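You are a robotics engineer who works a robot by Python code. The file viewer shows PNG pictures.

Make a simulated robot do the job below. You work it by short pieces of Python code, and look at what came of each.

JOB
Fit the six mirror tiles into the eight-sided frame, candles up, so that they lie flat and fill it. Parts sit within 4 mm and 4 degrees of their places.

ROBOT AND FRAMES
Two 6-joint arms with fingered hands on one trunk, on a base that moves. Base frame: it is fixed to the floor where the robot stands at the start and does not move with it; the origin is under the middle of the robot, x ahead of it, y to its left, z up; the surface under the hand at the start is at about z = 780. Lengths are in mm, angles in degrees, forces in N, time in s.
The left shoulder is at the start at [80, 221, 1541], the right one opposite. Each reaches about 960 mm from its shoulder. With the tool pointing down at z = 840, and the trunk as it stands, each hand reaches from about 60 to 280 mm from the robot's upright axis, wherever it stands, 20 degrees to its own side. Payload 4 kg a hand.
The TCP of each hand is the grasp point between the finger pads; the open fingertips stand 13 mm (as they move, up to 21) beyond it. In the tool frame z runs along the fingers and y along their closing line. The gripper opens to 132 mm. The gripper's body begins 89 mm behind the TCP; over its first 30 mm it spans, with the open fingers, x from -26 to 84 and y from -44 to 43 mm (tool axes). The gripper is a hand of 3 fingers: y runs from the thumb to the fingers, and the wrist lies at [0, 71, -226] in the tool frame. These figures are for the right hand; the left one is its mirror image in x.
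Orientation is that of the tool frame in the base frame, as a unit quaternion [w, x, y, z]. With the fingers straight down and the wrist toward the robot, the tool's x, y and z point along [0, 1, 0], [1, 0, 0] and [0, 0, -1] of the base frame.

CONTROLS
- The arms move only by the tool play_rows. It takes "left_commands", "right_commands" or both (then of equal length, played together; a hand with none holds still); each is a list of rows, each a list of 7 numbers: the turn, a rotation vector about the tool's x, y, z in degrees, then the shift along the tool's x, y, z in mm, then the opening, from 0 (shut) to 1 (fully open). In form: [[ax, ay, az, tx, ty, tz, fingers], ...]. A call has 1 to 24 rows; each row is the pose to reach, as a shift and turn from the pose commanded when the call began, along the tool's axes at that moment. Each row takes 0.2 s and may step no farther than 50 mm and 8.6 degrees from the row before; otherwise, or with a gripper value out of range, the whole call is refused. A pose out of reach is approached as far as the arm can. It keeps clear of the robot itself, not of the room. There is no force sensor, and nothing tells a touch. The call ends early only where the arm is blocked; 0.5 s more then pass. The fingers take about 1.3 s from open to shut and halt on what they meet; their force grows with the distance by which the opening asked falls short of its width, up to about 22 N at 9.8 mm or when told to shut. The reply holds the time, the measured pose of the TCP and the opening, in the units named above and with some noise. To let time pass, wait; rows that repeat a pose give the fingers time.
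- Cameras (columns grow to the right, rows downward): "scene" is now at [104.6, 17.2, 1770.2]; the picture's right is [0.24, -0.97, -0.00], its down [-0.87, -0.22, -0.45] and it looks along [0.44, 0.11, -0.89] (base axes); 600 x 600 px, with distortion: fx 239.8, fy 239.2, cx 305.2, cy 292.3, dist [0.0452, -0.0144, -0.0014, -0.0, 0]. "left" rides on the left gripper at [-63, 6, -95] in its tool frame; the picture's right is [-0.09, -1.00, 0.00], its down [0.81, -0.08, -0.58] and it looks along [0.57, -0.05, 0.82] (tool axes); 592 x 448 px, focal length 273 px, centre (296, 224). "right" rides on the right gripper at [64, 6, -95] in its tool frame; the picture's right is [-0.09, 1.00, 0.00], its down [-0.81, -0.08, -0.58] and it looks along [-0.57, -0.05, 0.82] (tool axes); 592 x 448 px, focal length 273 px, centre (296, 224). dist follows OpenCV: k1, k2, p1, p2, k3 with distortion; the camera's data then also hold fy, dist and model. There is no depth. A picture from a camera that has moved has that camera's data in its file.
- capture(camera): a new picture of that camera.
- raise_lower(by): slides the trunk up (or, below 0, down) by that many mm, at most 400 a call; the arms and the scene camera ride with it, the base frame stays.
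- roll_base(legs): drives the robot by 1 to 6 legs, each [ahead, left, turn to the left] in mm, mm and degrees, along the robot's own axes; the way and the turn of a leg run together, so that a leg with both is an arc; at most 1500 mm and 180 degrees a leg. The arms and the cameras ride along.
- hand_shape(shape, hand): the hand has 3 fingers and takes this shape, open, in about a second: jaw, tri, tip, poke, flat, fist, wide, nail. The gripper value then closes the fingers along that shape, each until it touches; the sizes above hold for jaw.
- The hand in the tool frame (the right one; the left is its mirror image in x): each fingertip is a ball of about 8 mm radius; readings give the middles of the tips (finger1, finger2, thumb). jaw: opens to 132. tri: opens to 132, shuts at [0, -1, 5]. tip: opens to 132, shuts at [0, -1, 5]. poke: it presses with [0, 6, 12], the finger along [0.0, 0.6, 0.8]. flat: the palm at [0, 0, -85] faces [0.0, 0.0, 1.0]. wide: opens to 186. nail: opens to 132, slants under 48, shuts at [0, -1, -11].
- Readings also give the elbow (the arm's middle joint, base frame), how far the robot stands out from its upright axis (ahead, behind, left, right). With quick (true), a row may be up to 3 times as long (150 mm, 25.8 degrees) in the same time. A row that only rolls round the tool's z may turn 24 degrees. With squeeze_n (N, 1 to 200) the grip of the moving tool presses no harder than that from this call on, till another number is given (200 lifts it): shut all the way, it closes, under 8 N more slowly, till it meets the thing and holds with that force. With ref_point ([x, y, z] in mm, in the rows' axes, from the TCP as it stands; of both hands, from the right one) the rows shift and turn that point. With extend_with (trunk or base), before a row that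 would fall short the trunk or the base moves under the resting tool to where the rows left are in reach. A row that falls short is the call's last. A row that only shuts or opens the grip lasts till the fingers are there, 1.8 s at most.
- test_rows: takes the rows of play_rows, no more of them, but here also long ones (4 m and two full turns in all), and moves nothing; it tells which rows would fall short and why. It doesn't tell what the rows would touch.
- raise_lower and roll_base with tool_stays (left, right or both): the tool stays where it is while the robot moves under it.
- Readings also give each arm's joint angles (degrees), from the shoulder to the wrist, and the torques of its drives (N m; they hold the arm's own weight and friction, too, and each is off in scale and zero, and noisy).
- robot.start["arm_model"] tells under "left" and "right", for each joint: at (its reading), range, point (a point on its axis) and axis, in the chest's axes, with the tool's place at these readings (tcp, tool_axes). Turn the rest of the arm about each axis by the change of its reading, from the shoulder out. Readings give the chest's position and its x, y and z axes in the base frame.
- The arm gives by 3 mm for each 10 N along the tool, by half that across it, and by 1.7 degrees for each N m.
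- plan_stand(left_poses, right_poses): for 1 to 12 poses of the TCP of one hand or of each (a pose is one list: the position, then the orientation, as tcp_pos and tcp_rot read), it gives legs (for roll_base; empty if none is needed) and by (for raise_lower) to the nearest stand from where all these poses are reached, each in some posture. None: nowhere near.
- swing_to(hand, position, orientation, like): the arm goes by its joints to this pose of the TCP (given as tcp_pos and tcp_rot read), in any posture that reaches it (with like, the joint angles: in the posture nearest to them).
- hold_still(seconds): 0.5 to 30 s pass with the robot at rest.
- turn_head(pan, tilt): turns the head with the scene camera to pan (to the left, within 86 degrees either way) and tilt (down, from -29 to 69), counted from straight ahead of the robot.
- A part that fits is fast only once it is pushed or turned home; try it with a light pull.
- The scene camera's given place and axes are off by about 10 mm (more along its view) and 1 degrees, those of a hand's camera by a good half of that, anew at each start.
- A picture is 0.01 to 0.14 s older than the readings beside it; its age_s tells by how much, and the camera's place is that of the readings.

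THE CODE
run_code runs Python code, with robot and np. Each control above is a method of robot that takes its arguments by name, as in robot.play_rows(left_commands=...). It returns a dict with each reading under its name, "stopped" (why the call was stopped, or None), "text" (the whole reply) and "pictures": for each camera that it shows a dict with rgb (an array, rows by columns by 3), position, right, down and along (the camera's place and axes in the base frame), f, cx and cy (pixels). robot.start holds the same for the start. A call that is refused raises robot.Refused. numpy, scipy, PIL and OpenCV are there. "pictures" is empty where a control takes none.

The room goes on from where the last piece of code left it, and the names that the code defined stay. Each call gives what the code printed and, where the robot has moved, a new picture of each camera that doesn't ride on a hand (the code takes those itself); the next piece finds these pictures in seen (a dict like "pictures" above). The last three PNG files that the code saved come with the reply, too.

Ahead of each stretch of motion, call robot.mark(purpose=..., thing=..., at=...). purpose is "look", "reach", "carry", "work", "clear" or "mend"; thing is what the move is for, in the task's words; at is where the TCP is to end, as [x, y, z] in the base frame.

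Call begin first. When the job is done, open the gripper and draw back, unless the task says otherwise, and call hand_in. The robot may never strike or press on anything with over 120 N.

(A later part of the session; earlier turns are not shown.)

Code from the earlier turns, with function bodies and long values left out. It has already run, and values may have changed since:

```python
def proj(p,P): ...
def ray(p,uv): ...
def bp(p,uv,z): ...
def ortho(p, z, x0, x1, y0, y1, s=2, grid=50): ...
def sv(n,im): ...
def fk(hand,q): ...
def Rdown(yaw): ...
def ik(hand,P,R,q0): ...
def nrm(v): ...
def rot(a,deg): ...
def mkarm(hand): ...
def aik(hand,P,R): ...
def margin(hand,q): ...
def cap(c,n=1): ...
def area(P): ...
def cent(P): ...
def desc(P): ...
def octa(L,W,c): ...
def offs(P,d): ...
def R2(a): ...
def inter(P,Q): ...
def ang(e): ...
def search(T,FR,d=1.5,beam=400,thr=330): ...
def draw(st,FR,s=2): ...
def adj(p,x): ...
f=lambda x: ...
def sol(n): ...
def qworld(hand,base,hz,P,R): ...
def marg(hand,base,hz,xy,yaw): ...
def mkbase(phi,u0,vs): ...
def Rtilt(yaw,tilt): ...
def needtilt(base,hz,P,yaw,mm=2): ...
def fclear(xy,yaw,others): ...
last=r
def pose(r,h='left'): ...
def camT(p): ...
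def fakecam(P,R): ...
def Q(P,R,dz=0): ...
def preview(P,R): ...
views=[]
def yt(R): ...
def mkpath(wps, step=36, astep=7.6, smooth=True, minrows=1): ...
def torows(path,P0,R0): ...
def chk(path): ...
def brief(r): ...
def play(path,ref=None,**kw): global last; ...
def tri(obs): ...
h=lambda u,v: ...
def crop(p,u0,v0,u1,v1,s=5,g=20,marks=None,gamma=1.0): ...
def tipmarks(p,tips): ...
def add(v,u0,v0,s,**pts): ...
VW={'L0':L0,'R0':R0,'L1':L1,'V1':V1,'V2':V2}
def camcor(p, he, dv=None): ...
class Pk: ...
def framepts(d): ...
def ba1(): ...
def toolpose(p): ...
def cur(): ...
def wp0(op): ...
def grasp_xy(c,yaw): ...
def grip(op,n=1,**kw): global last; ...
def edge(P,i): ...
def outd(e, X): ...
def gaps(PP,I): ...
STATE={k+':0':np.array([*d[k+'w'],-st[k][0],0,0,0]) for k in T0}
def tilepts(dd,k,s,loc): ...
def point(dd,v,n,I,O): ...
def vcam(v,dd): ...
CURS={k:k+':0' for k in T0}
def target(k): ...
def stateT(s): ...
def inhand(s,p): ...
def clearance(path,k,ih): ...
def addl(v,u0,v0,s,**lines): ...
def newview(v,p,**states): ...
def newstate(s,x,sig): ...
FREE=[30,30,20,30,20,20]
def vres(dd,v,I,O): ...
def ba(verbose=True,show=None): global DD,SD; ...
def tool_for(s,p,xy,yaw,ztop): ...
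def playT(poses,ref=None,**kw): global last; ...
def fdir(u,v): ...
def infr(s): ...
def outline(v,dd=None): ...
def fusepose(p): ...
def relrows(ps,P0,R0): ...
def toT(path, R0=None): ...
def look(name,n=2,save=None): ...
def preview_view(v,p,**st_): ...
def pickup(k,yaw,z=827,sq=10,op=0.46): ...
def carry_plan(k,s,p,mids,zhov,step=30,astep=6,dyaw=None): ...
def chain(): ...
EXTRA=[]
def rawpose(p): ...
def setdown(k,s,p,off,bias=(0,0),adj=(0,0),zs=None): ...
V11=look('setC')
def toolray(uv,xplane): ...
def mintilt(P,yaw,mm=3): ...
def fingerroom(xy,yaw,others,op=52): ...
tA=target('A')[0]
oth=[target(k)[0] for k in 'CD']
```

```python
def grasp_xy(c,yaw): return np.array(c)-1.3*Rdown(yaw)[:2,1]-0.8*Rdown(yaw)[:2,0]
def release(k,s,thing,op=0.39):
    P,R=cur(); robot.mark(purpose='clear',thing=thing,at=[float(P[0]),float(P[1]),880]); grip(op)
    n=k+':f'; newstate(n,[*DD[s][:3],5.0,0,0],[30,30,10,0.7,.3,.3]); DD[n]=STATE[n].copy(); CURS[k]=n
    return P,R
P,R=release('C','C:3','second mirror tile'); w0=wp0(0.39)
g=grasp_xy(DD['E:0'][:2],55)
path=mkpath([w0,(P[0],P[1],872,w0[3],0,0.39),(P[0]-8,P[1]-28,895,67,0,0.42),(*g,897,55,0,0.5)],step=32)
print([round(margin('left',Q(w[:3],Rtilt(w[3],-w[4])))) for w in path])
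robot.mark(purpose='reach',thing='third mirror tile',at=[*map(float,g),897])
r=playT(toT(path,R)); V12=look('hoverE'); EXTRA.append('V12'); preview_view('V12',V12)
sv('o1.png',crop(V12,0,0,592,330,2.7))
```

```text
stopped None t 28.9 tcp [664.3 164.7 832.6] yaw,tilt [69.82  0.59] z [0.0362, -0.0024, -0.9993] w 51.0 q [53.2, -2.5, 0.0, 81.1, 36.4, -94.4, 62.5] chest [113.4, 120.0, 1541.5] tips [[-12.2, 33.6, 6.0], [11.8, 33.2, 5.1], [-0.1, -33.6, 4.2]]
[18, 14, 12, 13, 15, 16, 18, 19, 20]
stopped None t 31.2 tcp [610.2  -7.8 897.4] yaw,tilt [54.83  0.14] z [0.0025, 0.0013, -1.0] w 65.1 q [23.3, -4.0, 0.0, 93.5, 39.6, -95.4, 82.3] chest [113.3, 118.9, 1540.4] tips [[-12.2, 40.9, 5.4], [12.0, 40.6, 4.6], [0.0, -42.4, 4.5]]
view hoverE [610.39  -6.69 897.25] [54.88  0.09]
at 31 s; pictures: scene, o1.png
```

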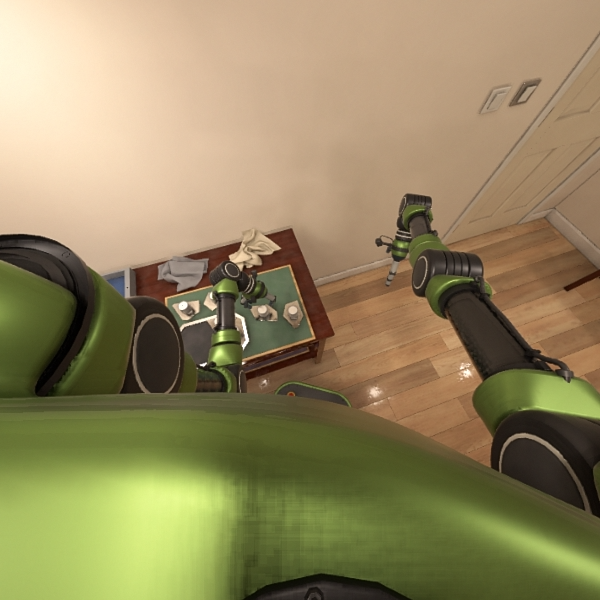

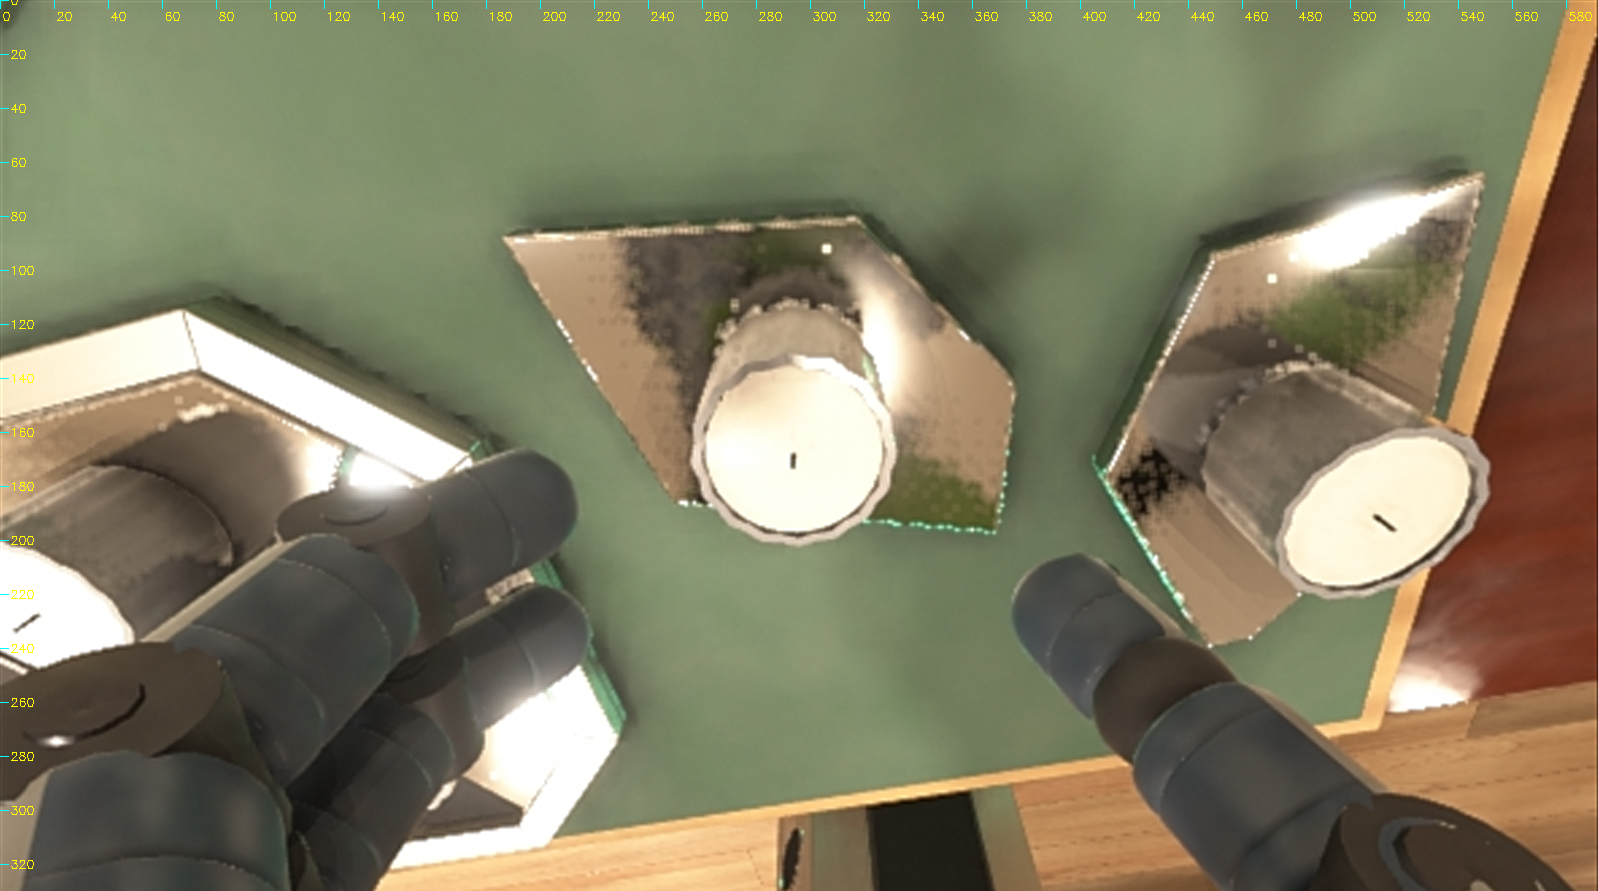

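```python
add('V12',0,0,2.7,E0=(501,235),E4=(859,215),E3=(1017,385),E2=(997,535),E1=(676,505),Ew=(793,453),F0=(1210,251),F5=(1484,172),F1=(1105,472),F2=(1211,648),F3=(1251,640),Fw=(1375,516),o0=(183,309),i0=(200,371),C4=(200,377),Cw=(39,616),o5=(547,848))
addl('V12',0,0,2.7,o0_o1=[(3,355)],i0_i1=[(3,417)],F4_F5=[(1437,410)])
ba(show=['V12']); infr('C:f')
def cur():
    p=views[-1]; P,R=toolpose(p)
    for v in VW:
        if VW[v] is p and v in DD: P=P+DD[v][:3]
    return P,R
r=pickup('E',55); V13=look('gripE'); EXTRA.append('V13')
sv('o1.png',crop(V13,100,70,470,310,3.5))
```

```text
V12 rms 0.57 [('E2', [0.4, -1.5]), ('F0', [1.0, 1.0]), ('F1', [-0.5, 1.2])] [('F4_F5', 1.0)] [-0.49, 0.5, -0.81, -0.03, -0.06, 0.02]
he [ 0.26 -1.78  4.06 -0.14 -0.53  0.69] [0.7  1.49 1.52 0.05 0.07 0.09]
z [803.46 807.69  39.05   8.57 799.94] [2.06 2.06 0.15 0.15 2.07]
fr [634.6  233.91 -17.77 271.23 177.08  40.43  12.97] [0.82 0.8  0.11 0.63 0.41 0.12 0.07]
gap [2.19 1.12] [0.36 0.3 ]
it 2 cost 171.4
C:f off nominal (u,v,yaw) [-0.47  0.64] -0.3 bottom over floor 0.3 tilt [0. 0.]
stopped None t 34.1 tcp [609.2  -5.5 826.8] yaw,tilt [54.83  0.11] z [0.0006, 0.0019, -1.0] w 34.9 q [23.4, -1.6, 0.0, 78.9, 39.4, -86.2, 74.5] chest [113.4, 118.9, 1540.4] tips [[-12.2, 26.3, 4.9], [12.3, 24.9, 5.4], [0.2, -25.6, 3.6]]
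view gripE [609.9   -5.44 826.56] [54.85  0.07]
at 34 s; pictures: scene, o1.png
```

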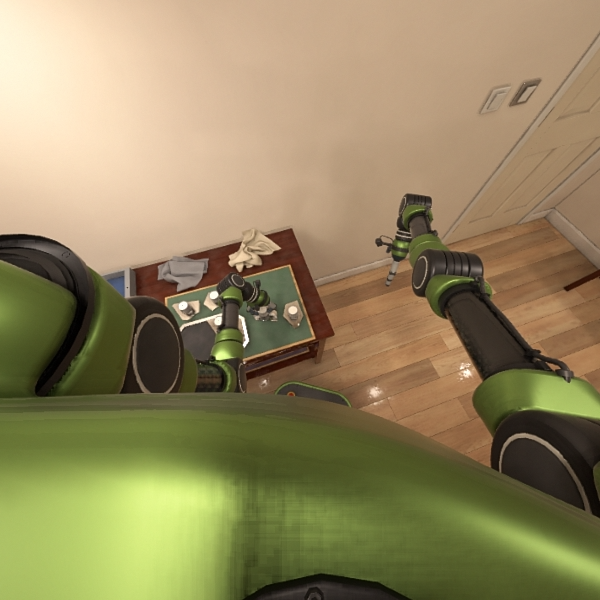

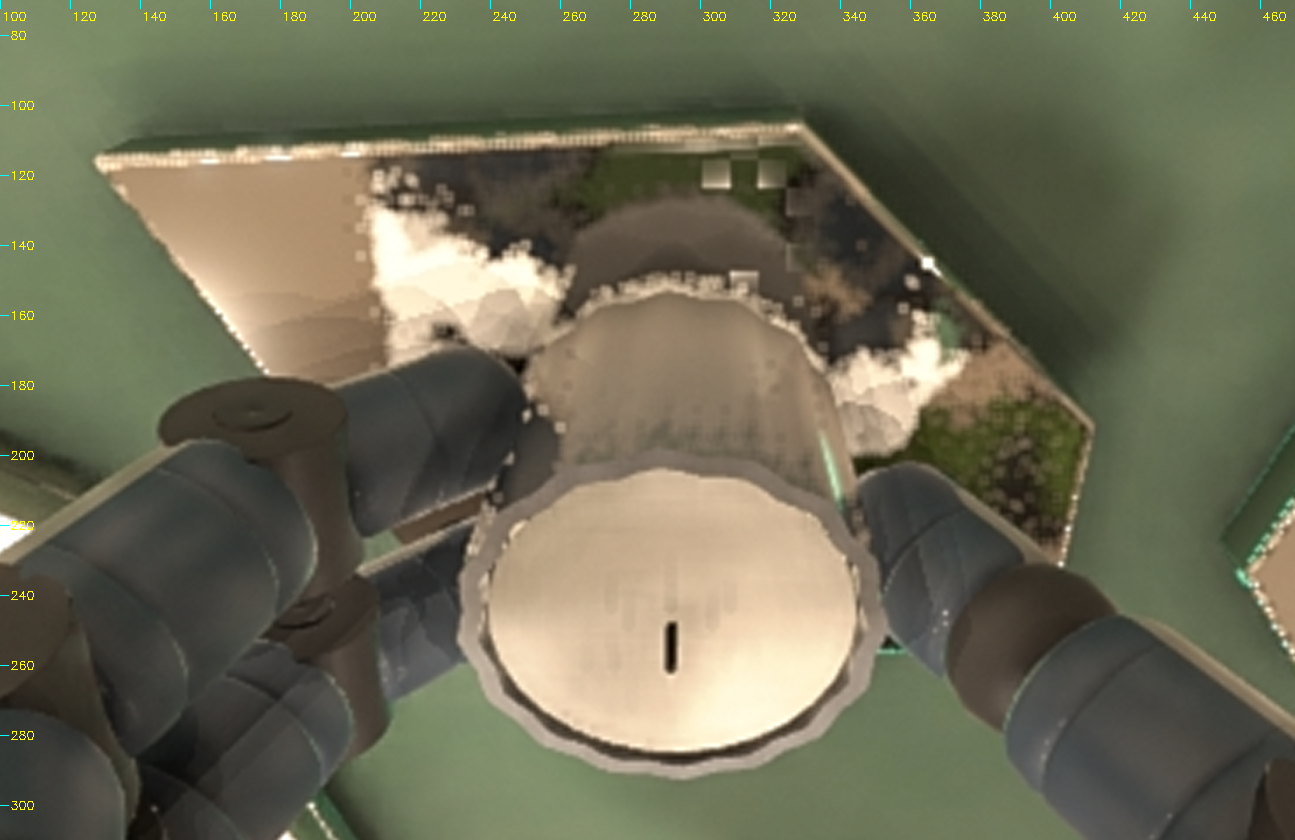

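```python
newstate('E:1',[*DD['E:0'][:3],0,0,0],[30,30,10,0.3,1,1]); newview('V13',V13,E='E:1')
add('V13',100,70,3.5,E0=(91,158),E4=(804,122),E3=(1096,424),Ew=(671,622),F1=(1246,578))
addl('V13',100,70,3.5,E0_E1=[(266,375),(393,531)],E2_E3=[(1066,563)],E1_E2=[(890,653)])
ba(show=['V13'])
def inhand(s,p):
    P,R=toolpose(p); t,Rt_=stateT(s)
    for v in VW:
        if VW[v] is p: P=P+DD[v][:3]
    return R.T@(t-P),R.T@Rt_
def vpose(p):
    P,R=toolpose(p)
    for v in VW:
        if VW[v] is p: P=P+DD[v][:3]
    return P,R
path=carry_plan('E','E:1',V13,[(610,-4,865,56,0,0),(618,22,897,66,0,0),(632,75,904,84,0,0),(678,250,904,137,0,0),lambda w,g,y:(g[0]-3,g[1]-12,890,y-3,0,0),lambda w,g,y:(*g,868,y,0,0)],849,step=32,astep=7.5)
robot.mark(purpose='carry',thing='third mirror tile',at=[*map(float,path[-1][:3])])
```

```text
V13 rms 0.31 [] [] [0.47, -0.12, -0.63, -0.01, -0.04, 0.01]
he [ 0.17 -1.69  3.85 -0.15 -0.53  0.69] [0.67 1.44 1.48 0.05 0.07 0.08]
z [803.79 807.98  39.01   8.59 800.23] [2.01 2.01 0.15 0.15 2.02]
fr [634.57 234.   -17.77 271.22 177.1   40.43  12.97] [0.78 0.78 0.11 0.63 0.4  0.12 0.07]
gap [2.17 1.15] [0.36 0.3 ]
it 2 cost 174.3
inhand [-0.23  1.89 22.  ] target [694.01 315.71] yaw 154.95763626977188
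min clearance to candles 16.8 at 4 lowest z [812. 839. 862. 868. 871. 873. 873. 873. 873. 873. 873. 873. 873. 869. 863. 848. 827.]
joint margins [27, 24, 24, 26, 27, 29, 31, 33, 35, 37, 40, 42, 41, 38, 35, 34, 34]
at 34 s; pictures: none, as the robot has not moved
```

```python
r=playT(toT(path)); V14=look('overE'); EXTRA.append('V14')
sv('o1.png',crop(V14,0,0,592,400,2.7))
```

```text
stopped None t 38.1 tcp [696.  315.6 847.7] yaw,tilt [155.     0.25] z [-0.0038, 0.0023, -1.0] w 34.6 q [73.8, -6.0, 0.0, 87.4, 35.1, -58.4, 117.5] chest [113.2, 119.8, 1540.8] tips [[-11.6, 24.4, 5.7], [12.3, 24.9, 5.4], [0.2, -25.6, 3.6]]
view overE [695.83 315.46 848.06] [154.99   0.29]
at 38 s; pictures: scene, o1.png
```

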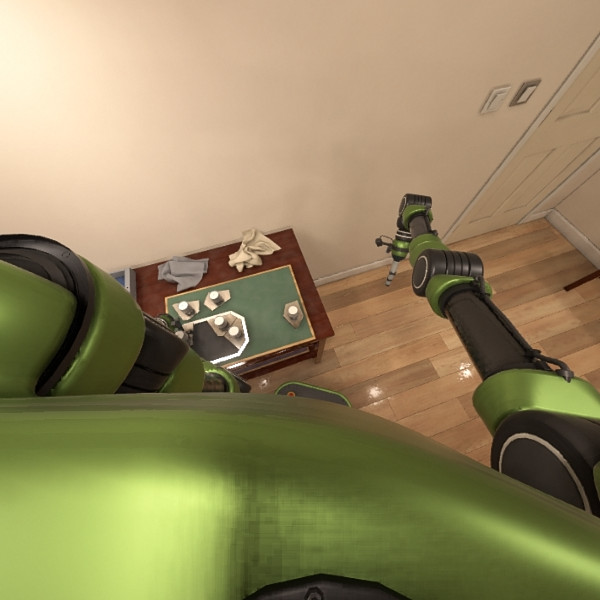

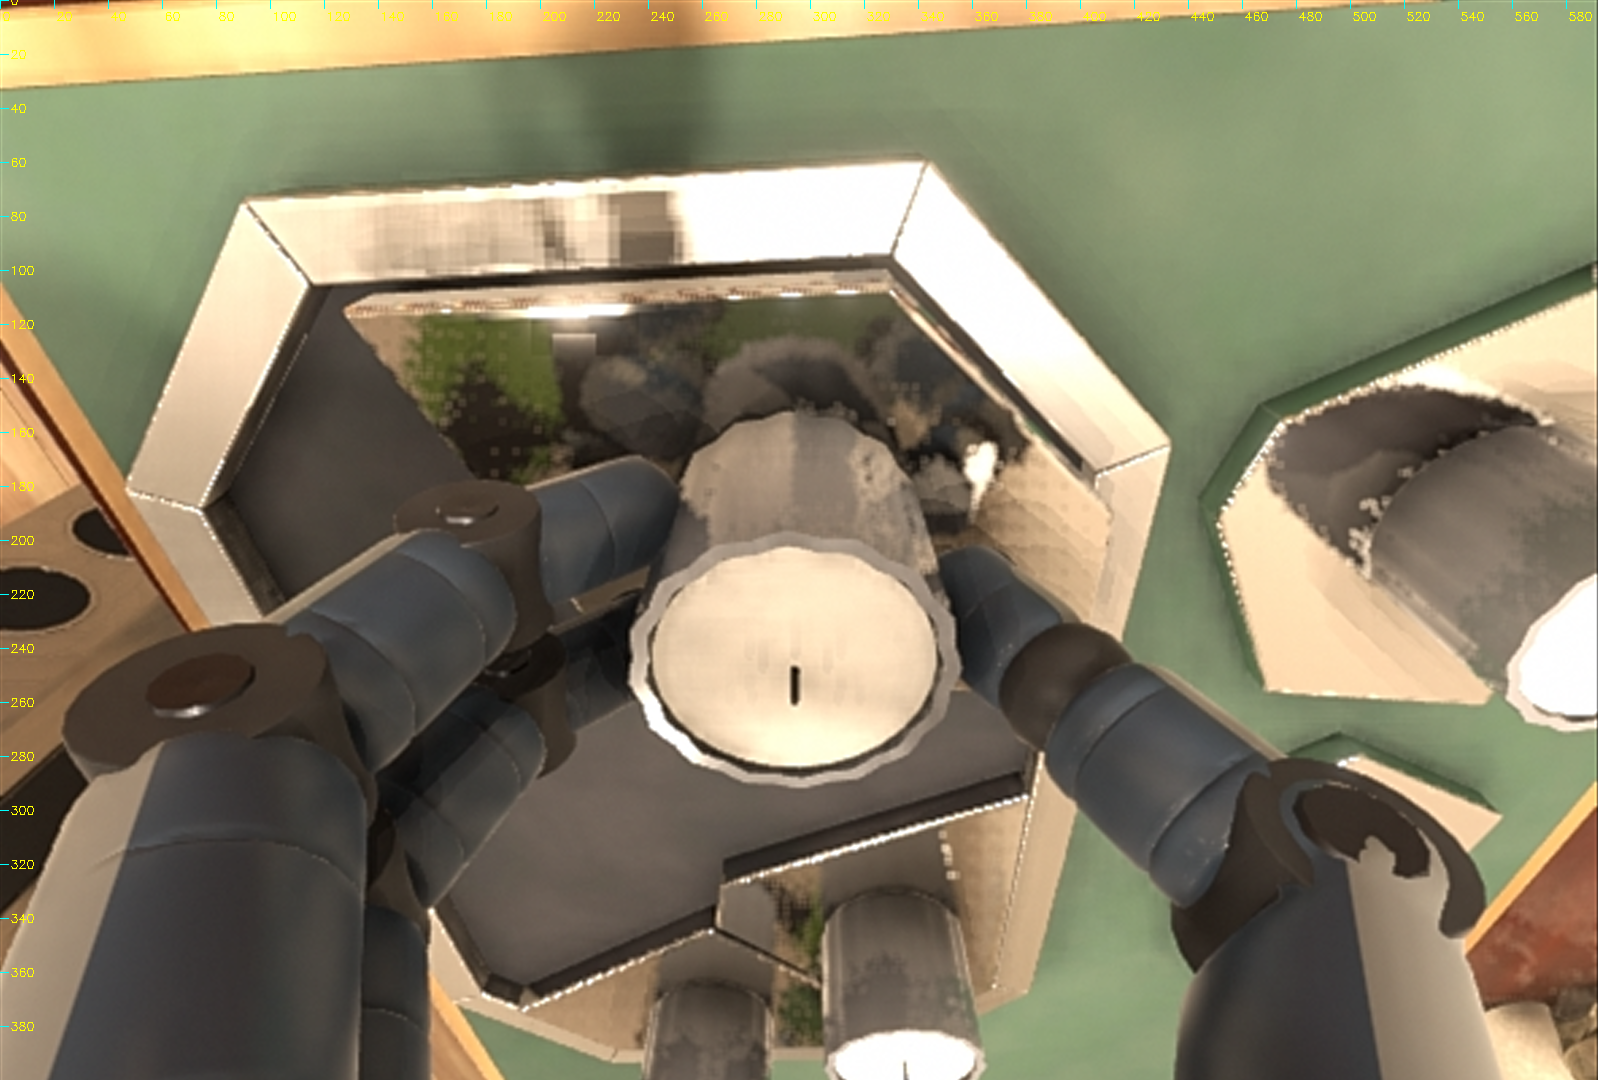

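```python
sv('o1.png',crop(V14,35,45,445,265,3.8))
```

```text
at 38 s; pictures: o1.png
```

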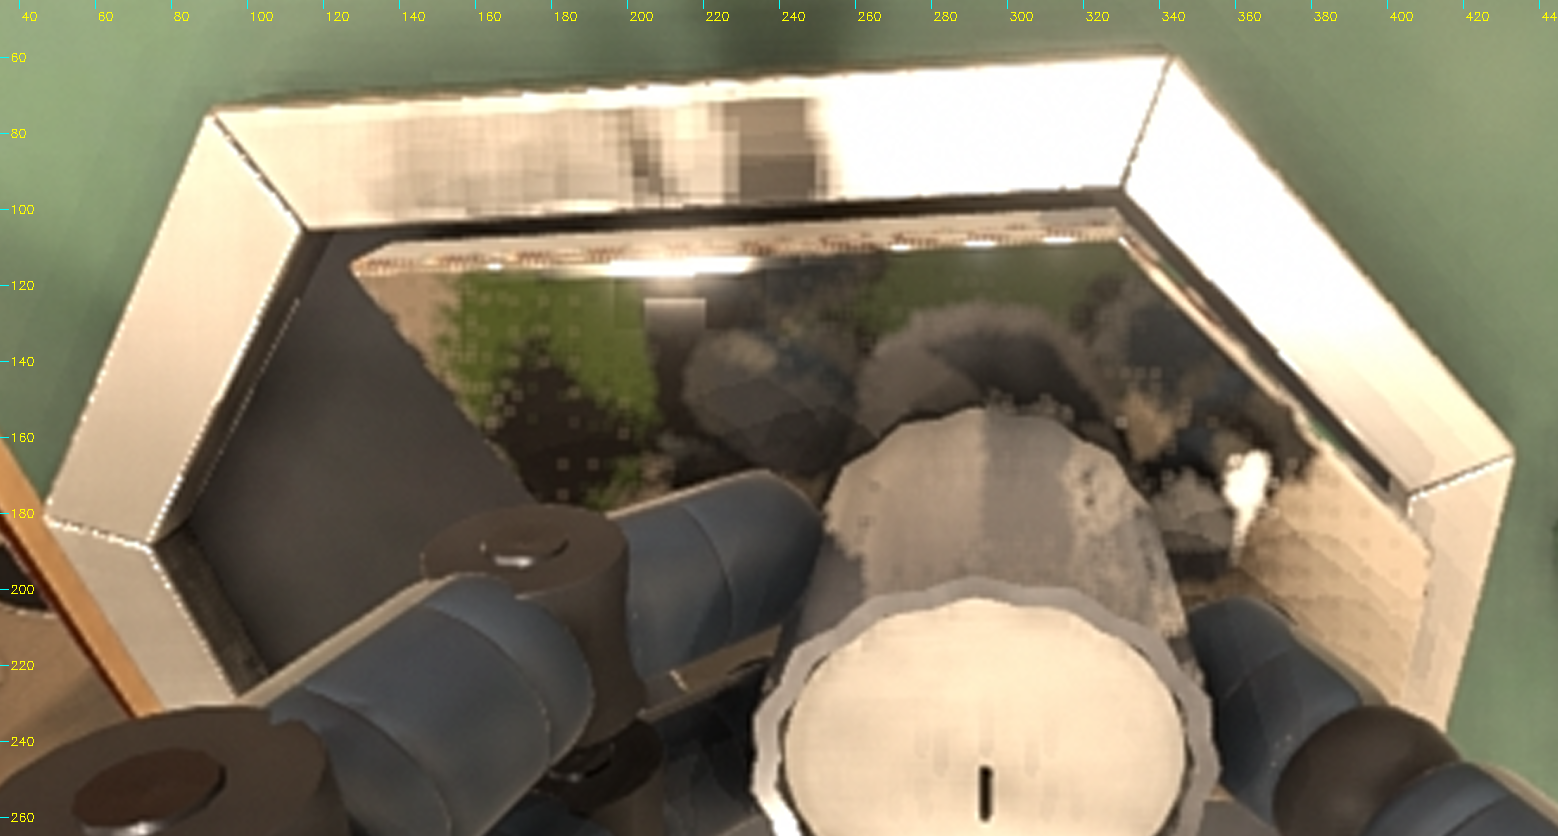

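```python
newstate('E:2',[694,316,-17.8,22,0,0],FREE); newview('V14',V14,E='E:2')
add('V14',35,45,3.8,o3=(209,111),i3=(305,231),o2=(1173,53),i2=(1122,189),o1=(1516,454),i1=(1406,497),o4=(42,517),i4=(153,544),i4b=(188,521),E0=(347,264),E0b=(390,242),E4=(1120,228),E4b=(1116,207),E3=(1433,550),Ew=(986,766))
addl('V14',35,45,3.8,E0_E1=[(532,500),(675,675)],E1_E2=[(1230,799)])
add('V14',0,0,2.7,o0=(1029,992),i0=(995,987),i5=(482,996),o6=(612,1061),C0=(1029,794),C1=(720,885),C2=(716,926),Cw=(905,1062),D0=(714,930),D1=(520,1011),A2=(1280,423),A3=(1217,525),A4=(1266,690),A5=(1488,703),A2b=(1260,406),A3b=(1199,500),B1=(1358,754),B0=(1502,817))
addl('V14',0,0,2.7,A1_A2=[(1595,290)])
ba(show=['V14']); infr('E:2'); infr('C:f'); infr('D:4'); print(inhand('E:2',V14), SD['E:2']); chain()
```

```text
V14 rms 0.47 [('i1', [1.1, -0.7]), ('A3', [-0.2, -1.9])] [] [-0.47, 0.18, 0.32, -0.04, 0.05, -0.03]
he [ 0.24 -2.37  3.97 -0.17 -0.58  0.74] [0.52 1.27 1.4  0.04 0.06 0.07]
z [803.25 807.49  39.08   8.63 799.67] [1.89 1.89 0.13 0.13 1.9 ]
fr [635.17 234.02 -17.84 271.15 177.16  40.38  12.97] [0.54 0.49 0.08 0.47 0.33 0.1  0.06]
gap [1.97 1.25] [0.33 0.27]
it 3 cost 203.0
E:2 off nominal (u,v,yaw) [-1.18  1.04] -0.41 bottom over floor 16.94 tilt [0.06 1.17]
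C:f off nominal (u,v,yaw) [-0.15  0.01] -0.09 bottom over floor 0.77 tilt [-0.   0.2]
D:4 off nominal (u,v,yaw) [ 0.09 -0.47] 0.19 bottom over floor 0.94 tilt [ 0. -0.]
(array([-0.5 ,  1.82, 23.15]), array([[-0.12, -0.99, -0.01],
       [-0.99,  0.12, -0.01],
       [ 0.01,  0.01, -1.  ]])) [0.67 0.62 0.23 0.32 0.31 0.29]
V1 [ 0.31  1.1  -0.7 ] [ 0.02  0.12 -0.07]
V2 [-0.84  1.74 -0.96] [0.12 0.04 0.12]
V3 [-1.15  2.02 -0.7 ] [ 0.19 -0.04  0.27]
V5 [-0.4   0.37  0.79] [-0.21  0.04 -0.1 ]
V6 [-0.73  1.31  0.5 ] [-0.09  0.17  0.18]
V7 [-0.73  1.18  2.07] [0.04 0.03 0.13]
V8 [-0.69  2.67 -0.8 ] [ 0.14 -0.13  0.19]
V9 [-1.38  2.3   0.56] [-0.2   0.05  0.27]
V10 [0.32 0.51 0.44] [-0.15 -0.05  0.05]
V11 [-0.38  0.93  1.74] [0.05 0.05 0.28]
V12 [-0.65  0.71  1.21] [ 0.06 -0.08  0.16]
V13 [-0.66  1.29  0.05] [ 0.06 -0.19  0.01]
V14 [-1.05  2.08  0.09] [0.24 0.05 0.04]
at 38 s; pictures: none, as the robot has not moved
```

```python
def setdown(k,s,p,off,bias=(0,0),adj=(0,0),zs=None):
    tc,ta=target(k); tc=tc+fdir(*adj)-np.array(bias); zf=DD['z'][4]+DD['z'][3]+0.8; o=fdir(*off)
    z0=DD['z'][0]+DD[s][3]-zf
    seq=[(1,max(12,z0-4)),(1,8),(1,4),(0.45,2.2),(0,1.2),(0,-0.8)] if zs is None else zs
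    ps=[(*tool_for(s,p,tc+o*f,ta,zf+z),0) for f,z in seq]
    robot.mark(purpose='carry',thing='mirror tile, into the frame',at=[*map(float,ps[-1][0])])
    print('to',ps[-1][0],np.round(yt(ps[-1][1]),1),round(margin('left',Q(*ps[-1][:2]))))
    return playT(ps,vpose(p))
r=setdown('E','E:2',V14,(-2.2,-2.2),bias=(0.2,-0.5),adj=(0.4,0.4)); V15=look('setE'); EXTRA.append('V15')
sv('o1.png',crop(V15,10,45,470,400,3.4))
```

```text
to [696.02 315.08 831.47] [155.4  -0.8] 34
stopped None t 39.6 tcp [696.5 313.8 832. ] yaw,tilt [155.51  -0.72] z [0.015, 0.0025, -0.9999] w 34.6 q [73.9, -5.7, 0.0, 84.1, 37.1, -55.0, 115.0] chest [113.2, 119.9, 1540.8] tips [[-11.6, 24.4, 5.7], [12.3, 24.9, 5.4], [0.2, -25.6, 3.6]]
view setE [696.43 314.04 832.03] [155.43  -0.79]
at 40 s; pictures: scene, o1.png
```

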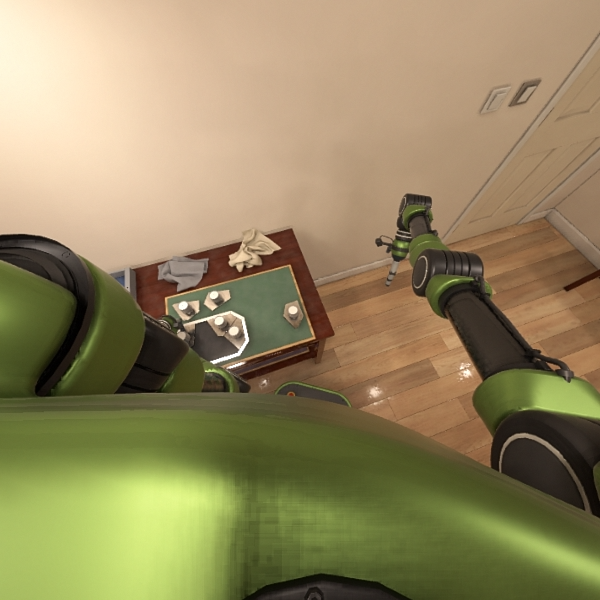

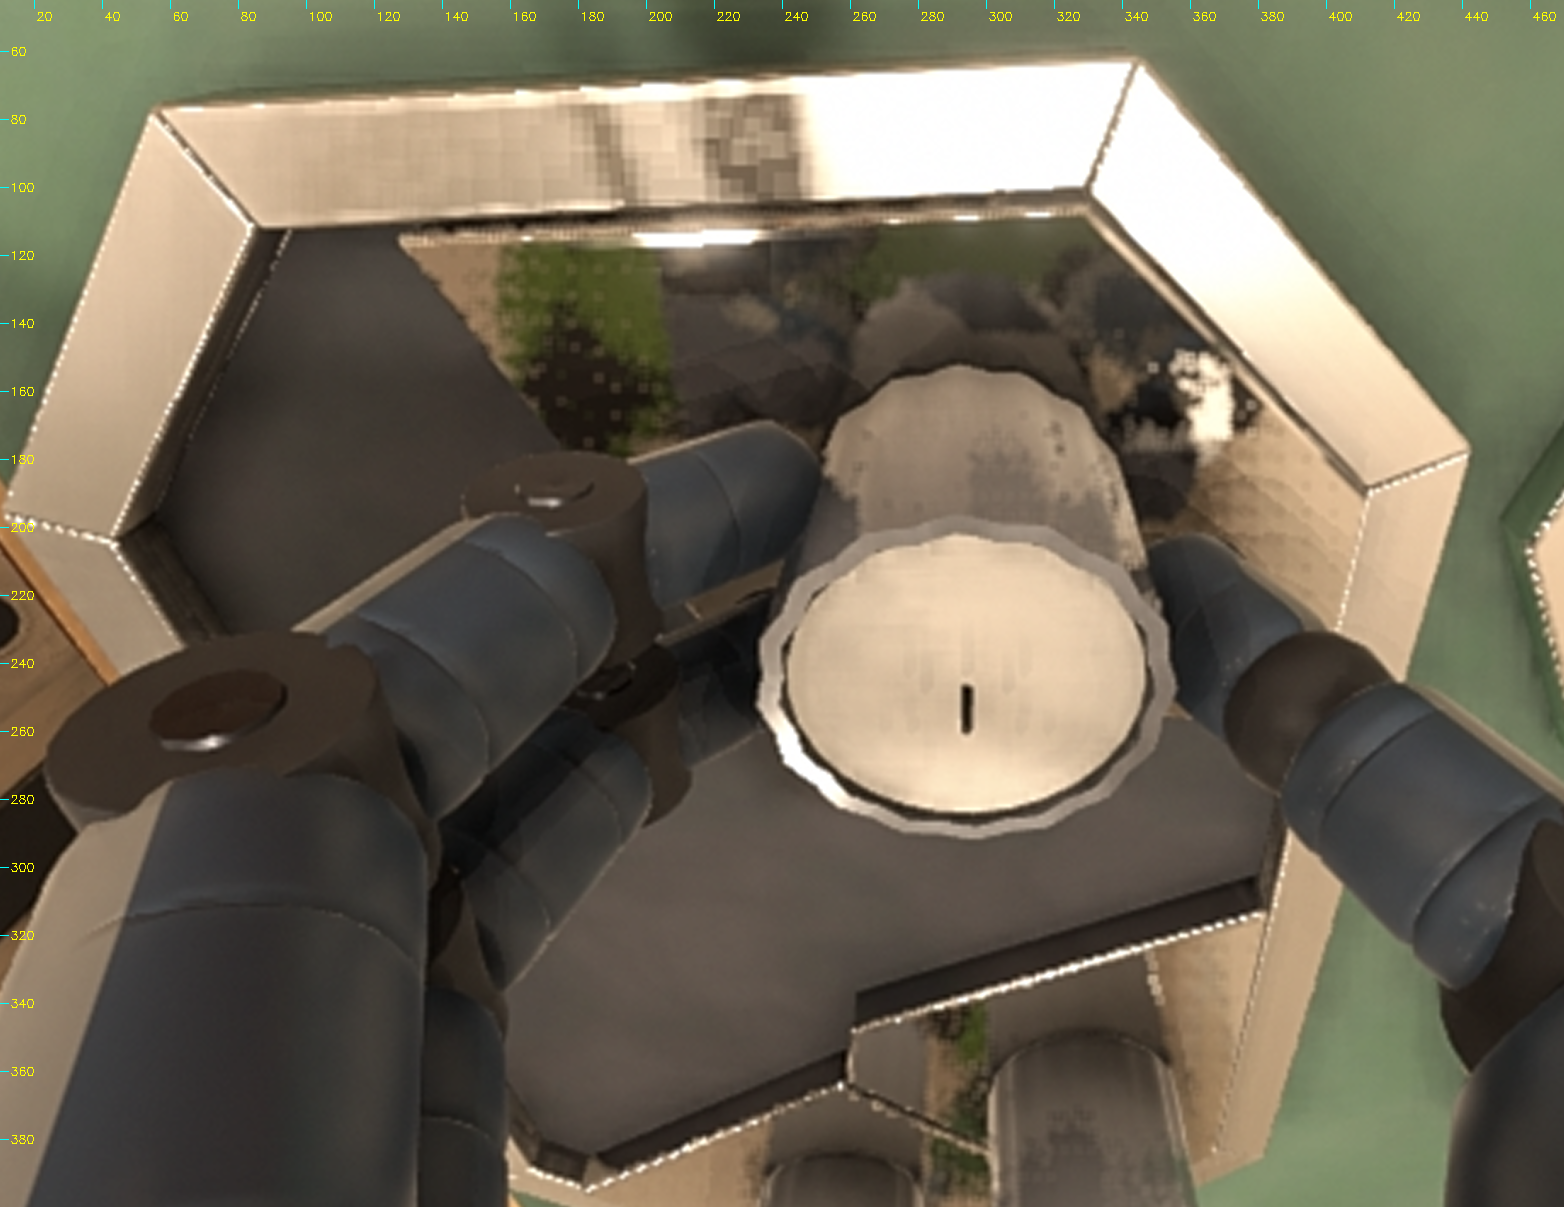

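```python
newstate('E:3',[694,316,-17.8,5,0,0],FREE); newview('V15',V15,E='E:3')
add('V15',10,45,3.4,o3=(154,107),i3=(258,227),o2=(1140,57),i2=(1086,188),o1=(1470,450),i1=(1365,493),i4=(115,541),i4b=(156,513),E0=(396,236),E4=(1087,204),E3=(1364,495),Ew=(967,685),C0=(1265,910),C1=(850,1029),D0=(845,1081),D1=(582,1190),o0=(1263,1155),i0=(1214,1153),i5=(526,1168))
addl('V15',10,45,3.4,E0_E1=[(560,447),(688,602)],E1_E2=[(1178,716)])
ba(show=['V15']); infr('E:3'); infr('C:f'); infr('D:4')
CH=(np.array(last['chest position']),np.array(last['chest axes']).T)
tF=target('F')[0]; print(tF,DD['F:0'][:3])
for y in range(0,71,10):
    yp=y-93; print(y,round(margin('left',Q([532.8,-107.2,827],Rdown(y)))),round(margin('left',Q([532.8,-107.2,890],Rdown(y)))),'place',yp,[round(margin('left',Q([*tF,z],Rdown(yp)))) for z in(833,850,890)],'room',round(fingerroom(tF,yp,[target('E')[0]])))
for P in [(533,-107,860),(560,-60,860),(600,-20,860),(540,20,860),(520,60,880),(500,140,860),(540,140,905),(607,315,860)]:
    print(P,[(y,mintilt(P,y)) for y in range(20,-101,-20)])
```

```text
V15 rms 0.56 [('i1', [0.4, -1.3]), ('D0', [-0.9, 1.0]), ('i0', [0.5, -1.5]), ('i5', [1.8, 0.4])] [] [0.14, 0.31, 0.42, -0.04, 0.08, 0.05]
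he [ 0.35 -2.55  4.08 -0.19 -0.59  0.73] [0.48 1.23 1.37 0.04 0.06 0.06]
z [803.05 807.28  39.1    8.64 799.39] [1.86 1.86 0.13 0.13 1.87]
fr [635.18 233.9  -17.85 271.11 177.28  40.42  12.96] [0.46 0.4  0.08 0.44 0.31 0.09 0.05]
gap [1.91 1.35] [0.33 0.27]
it 2 cost 221.6
E:3 off nominal (u,v,yaw) [0.68 0.23] -0.01 bottom over floor 0.94 tilt [-0.24  0.38]
C:f off nominal (u,v,yaw) [-0.1  -0.04] -0.01 bottom over floor 0.86 tilt [0.01 0.21]
D:4 off nominal (u,v,yaw) [ 0.27 -0.44] 0.03 bottom over floor 0.88 tilt [ 0. -0.]
[607.85 314.19] [ 533.17 -107.31 -284.7 ]
0 13 3 place -93 [41, 39, 34] room 60
10 17 7 place -83 [34, 32, 27] room 52
20 22 13 place -73 [28, 25, 20] room 44
30 27 18 place -63 [22, 20, 14] room 36
40 33 24 place -53 [17, 14, 9] room 28
50 39 31 place -43 [12, 9, 4] room 21
60 46 37 place -33 [8, 5, -1] room 14
70 52 44 place -23 [4, 1, -5] room 10
(533, -107, 860) [(20, 0), (0, 0), (-20, 5), (-40, 11), (-60, 12), (-80, 10), (-100, 2)]
(560, -60, 860) [(20, 0), (0, 0), (-20, 9), (-40, 13), (-60, 13), (-80, 8), (-100, 0)]
(600, -20, 860) [(20, 0), (0, 5), (-20, 11), (-40, 13), (-60, 11), (-80, 5), (-100, 0)]
(540, 20, 860) [(20, 0), (0, 6), (-20, 11), (-40, 13), (-60, 12), (-80, 7), (-100, 0)]
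(520, 60, 880) [(20, 2), (0, 10), (-20, 14), (-40, 15), (-60, 14), (-80, 9), (-100, 0)]
(500, 140, 860) [(20, 4), (0, 8), (-20, 10), (-40, 9), (-60, 5), (-80, 0), (-100, 0)]
(540, 140, 905) [(20, 13), (0, 17), (-20, 18), (-40, 16), (-60, 12), (-80, 4), (-100, 0)]
(607, 315, 860) [(20, 13), (0, 12), (-20, 6), (-40, 0), (-60, 0), (-80, 0), (-100, 0)]
at 40 s; pictures: none, as the robot has not moved
```

```python
P,R=release('E','E:3','third mirror tile'); w0=wp0(0.39); w0=(*w0[:3],w0[3]%360,*w0[4:])
g=grasp_xy(DD['F:0'][:2],22)
path=mkpath([w0,(P[0],P[1],872,w0[3],0,0.39),(P[0]-12,P[1]-28,893,147,0,0.42),(600,60,898,75,0,0.48),(*g,890,22,0,0.5)],step=42,astep=8.3)
print(len(path),[round(margin('left',Q(w[:3],Rtilt(w[3],-w[4])))) for w in path])
robot.mark(purpose='reach',thing='fourth mirror tile',at=[*map(float,g),890])
r=playT(toT(path,R)); V16=look('hoverF'); EXTRA.append('V16'); preview_view('V16',V16)
sv('o1.png',crop(V16,150,40,450,260,4))
sv('o2.png',crop(V16,0,0,592,448,1.6,marks=outline('V16')))
```

```text
stopped None t 40.7 tcp [696.3 313.4 831.6] yaw,tilt [155.51  -0.7 ] z [0.0127, -0.0013, -0.9999] w 49.5 q [73.8, -5.7, 0.0, 84.0, 37.1, -55.0, 115.1] chest [113.0, 119.8, 1540.8] tips [[-11.3, 33.2, 5.1], [12.0, 32.9, 5.5], [-0.1, -34.3, 4.2]]
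19 [34, 36, 38, 41, 41, 39, 36, 34, 32, 30, 28, 26, 24, 22, 20, 18, 16, 15, 14]
stopped None t 45.0 tcp [ 529.9 -109.9  890.7] yaw,tilt [21.86  0.  ] z [0.0027, -0.0067, -1.0] w 64.9 q [1.6, 1.8, 0.0, 86.2, 37.9, -101.3, 72.2] chest [113.3, 117.9, 1540.8] tips [[-12.4, 40.5, 4.9], [11.6, 39.9, 4.9], [0.5, -42.4, 4.0]]
view hoverF [ 530.69 -109.2   890.69] [21.85 -0.02]
at 45 s; pictures: scene, o1.png, o2.png
```

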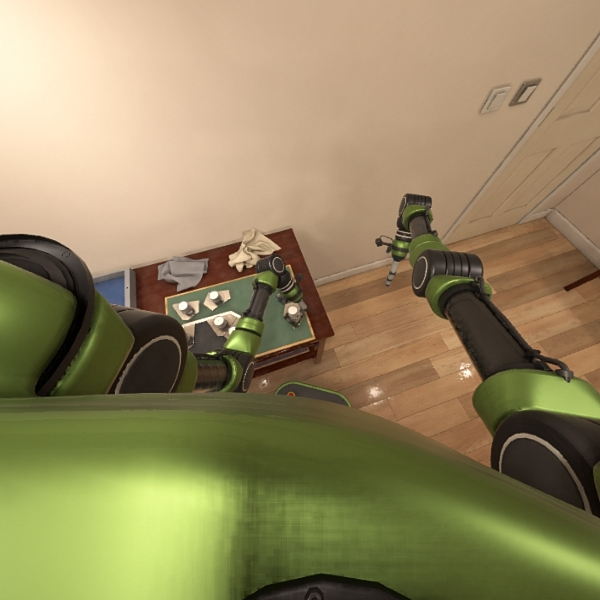

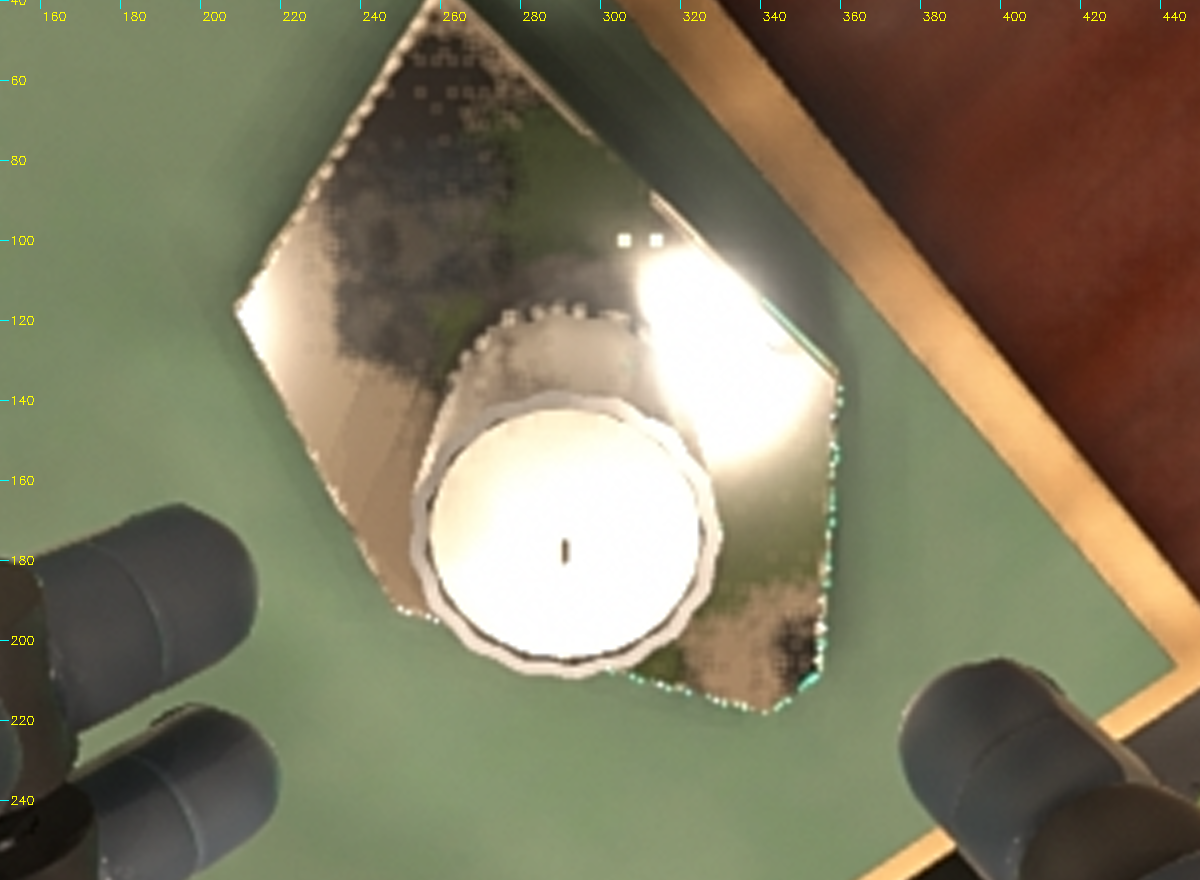

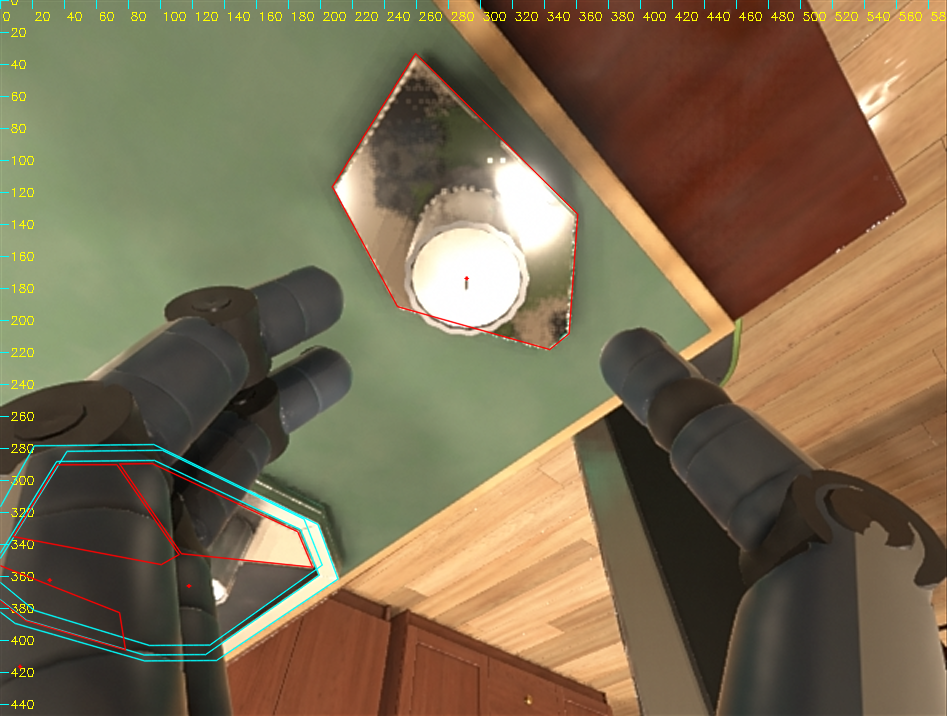

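```python
add('V16',150,40,4,F0=(232,309),F4=(843,375),F3=(824,676),F2=(770,715),F1=(394,609),Fw=(565,540))
addl('V16',150,40,4,F5_F0=[(422,5)],F4_F5=[(472,5)])
ba(show=['V16'])
r=pickup('F',22); V17=look('gripF'); EXTRA.append('V17')
sv('o1.png',crop(V17,130,0,450,310,3.5))
```

```text
V16 rms 0.31 [] [] [0.23, -0.2, -0.16, -0.01, -0.02, 0.02]
he [ 0.29 -2.49  3.98 -0.19 -0.59  0.74] [0.45 1.2  1.34 0.04 0.06 0.06]
z [803.16 807.39  39.13   8.64 799.49] [1.82 1.82 0.13 0.13 1.83]
fr [635.18 233.95 -17.86 271.11 177.3   40.43  12.96] [0.43 0.38 0.08 0.44 0.31 0.09 0.05]
gap [1.92 1.34] [0.32 0.26]
it 1 cost 224.7
stopped None t 47.7 tcp [ 531.5 -104.9  824.8] yaw,tilt [22.18  0.16] z [0.0, 0.0072, -1.0] w 33.9 q [1.9, 4.4, 0.0, 72.1, 36.8, -92.6, 65.7] chest [113.2, 118.1, 1540.8] tips [[-11.2, 25.6, 4.8], [12.2, 25.0, 5.3], [0.0, -26.7, 3.6]]
view gripF [ 531.4  -106.27  825.65] [22.21  0.09]
at 48 s; pictures: scene, o1.png
```

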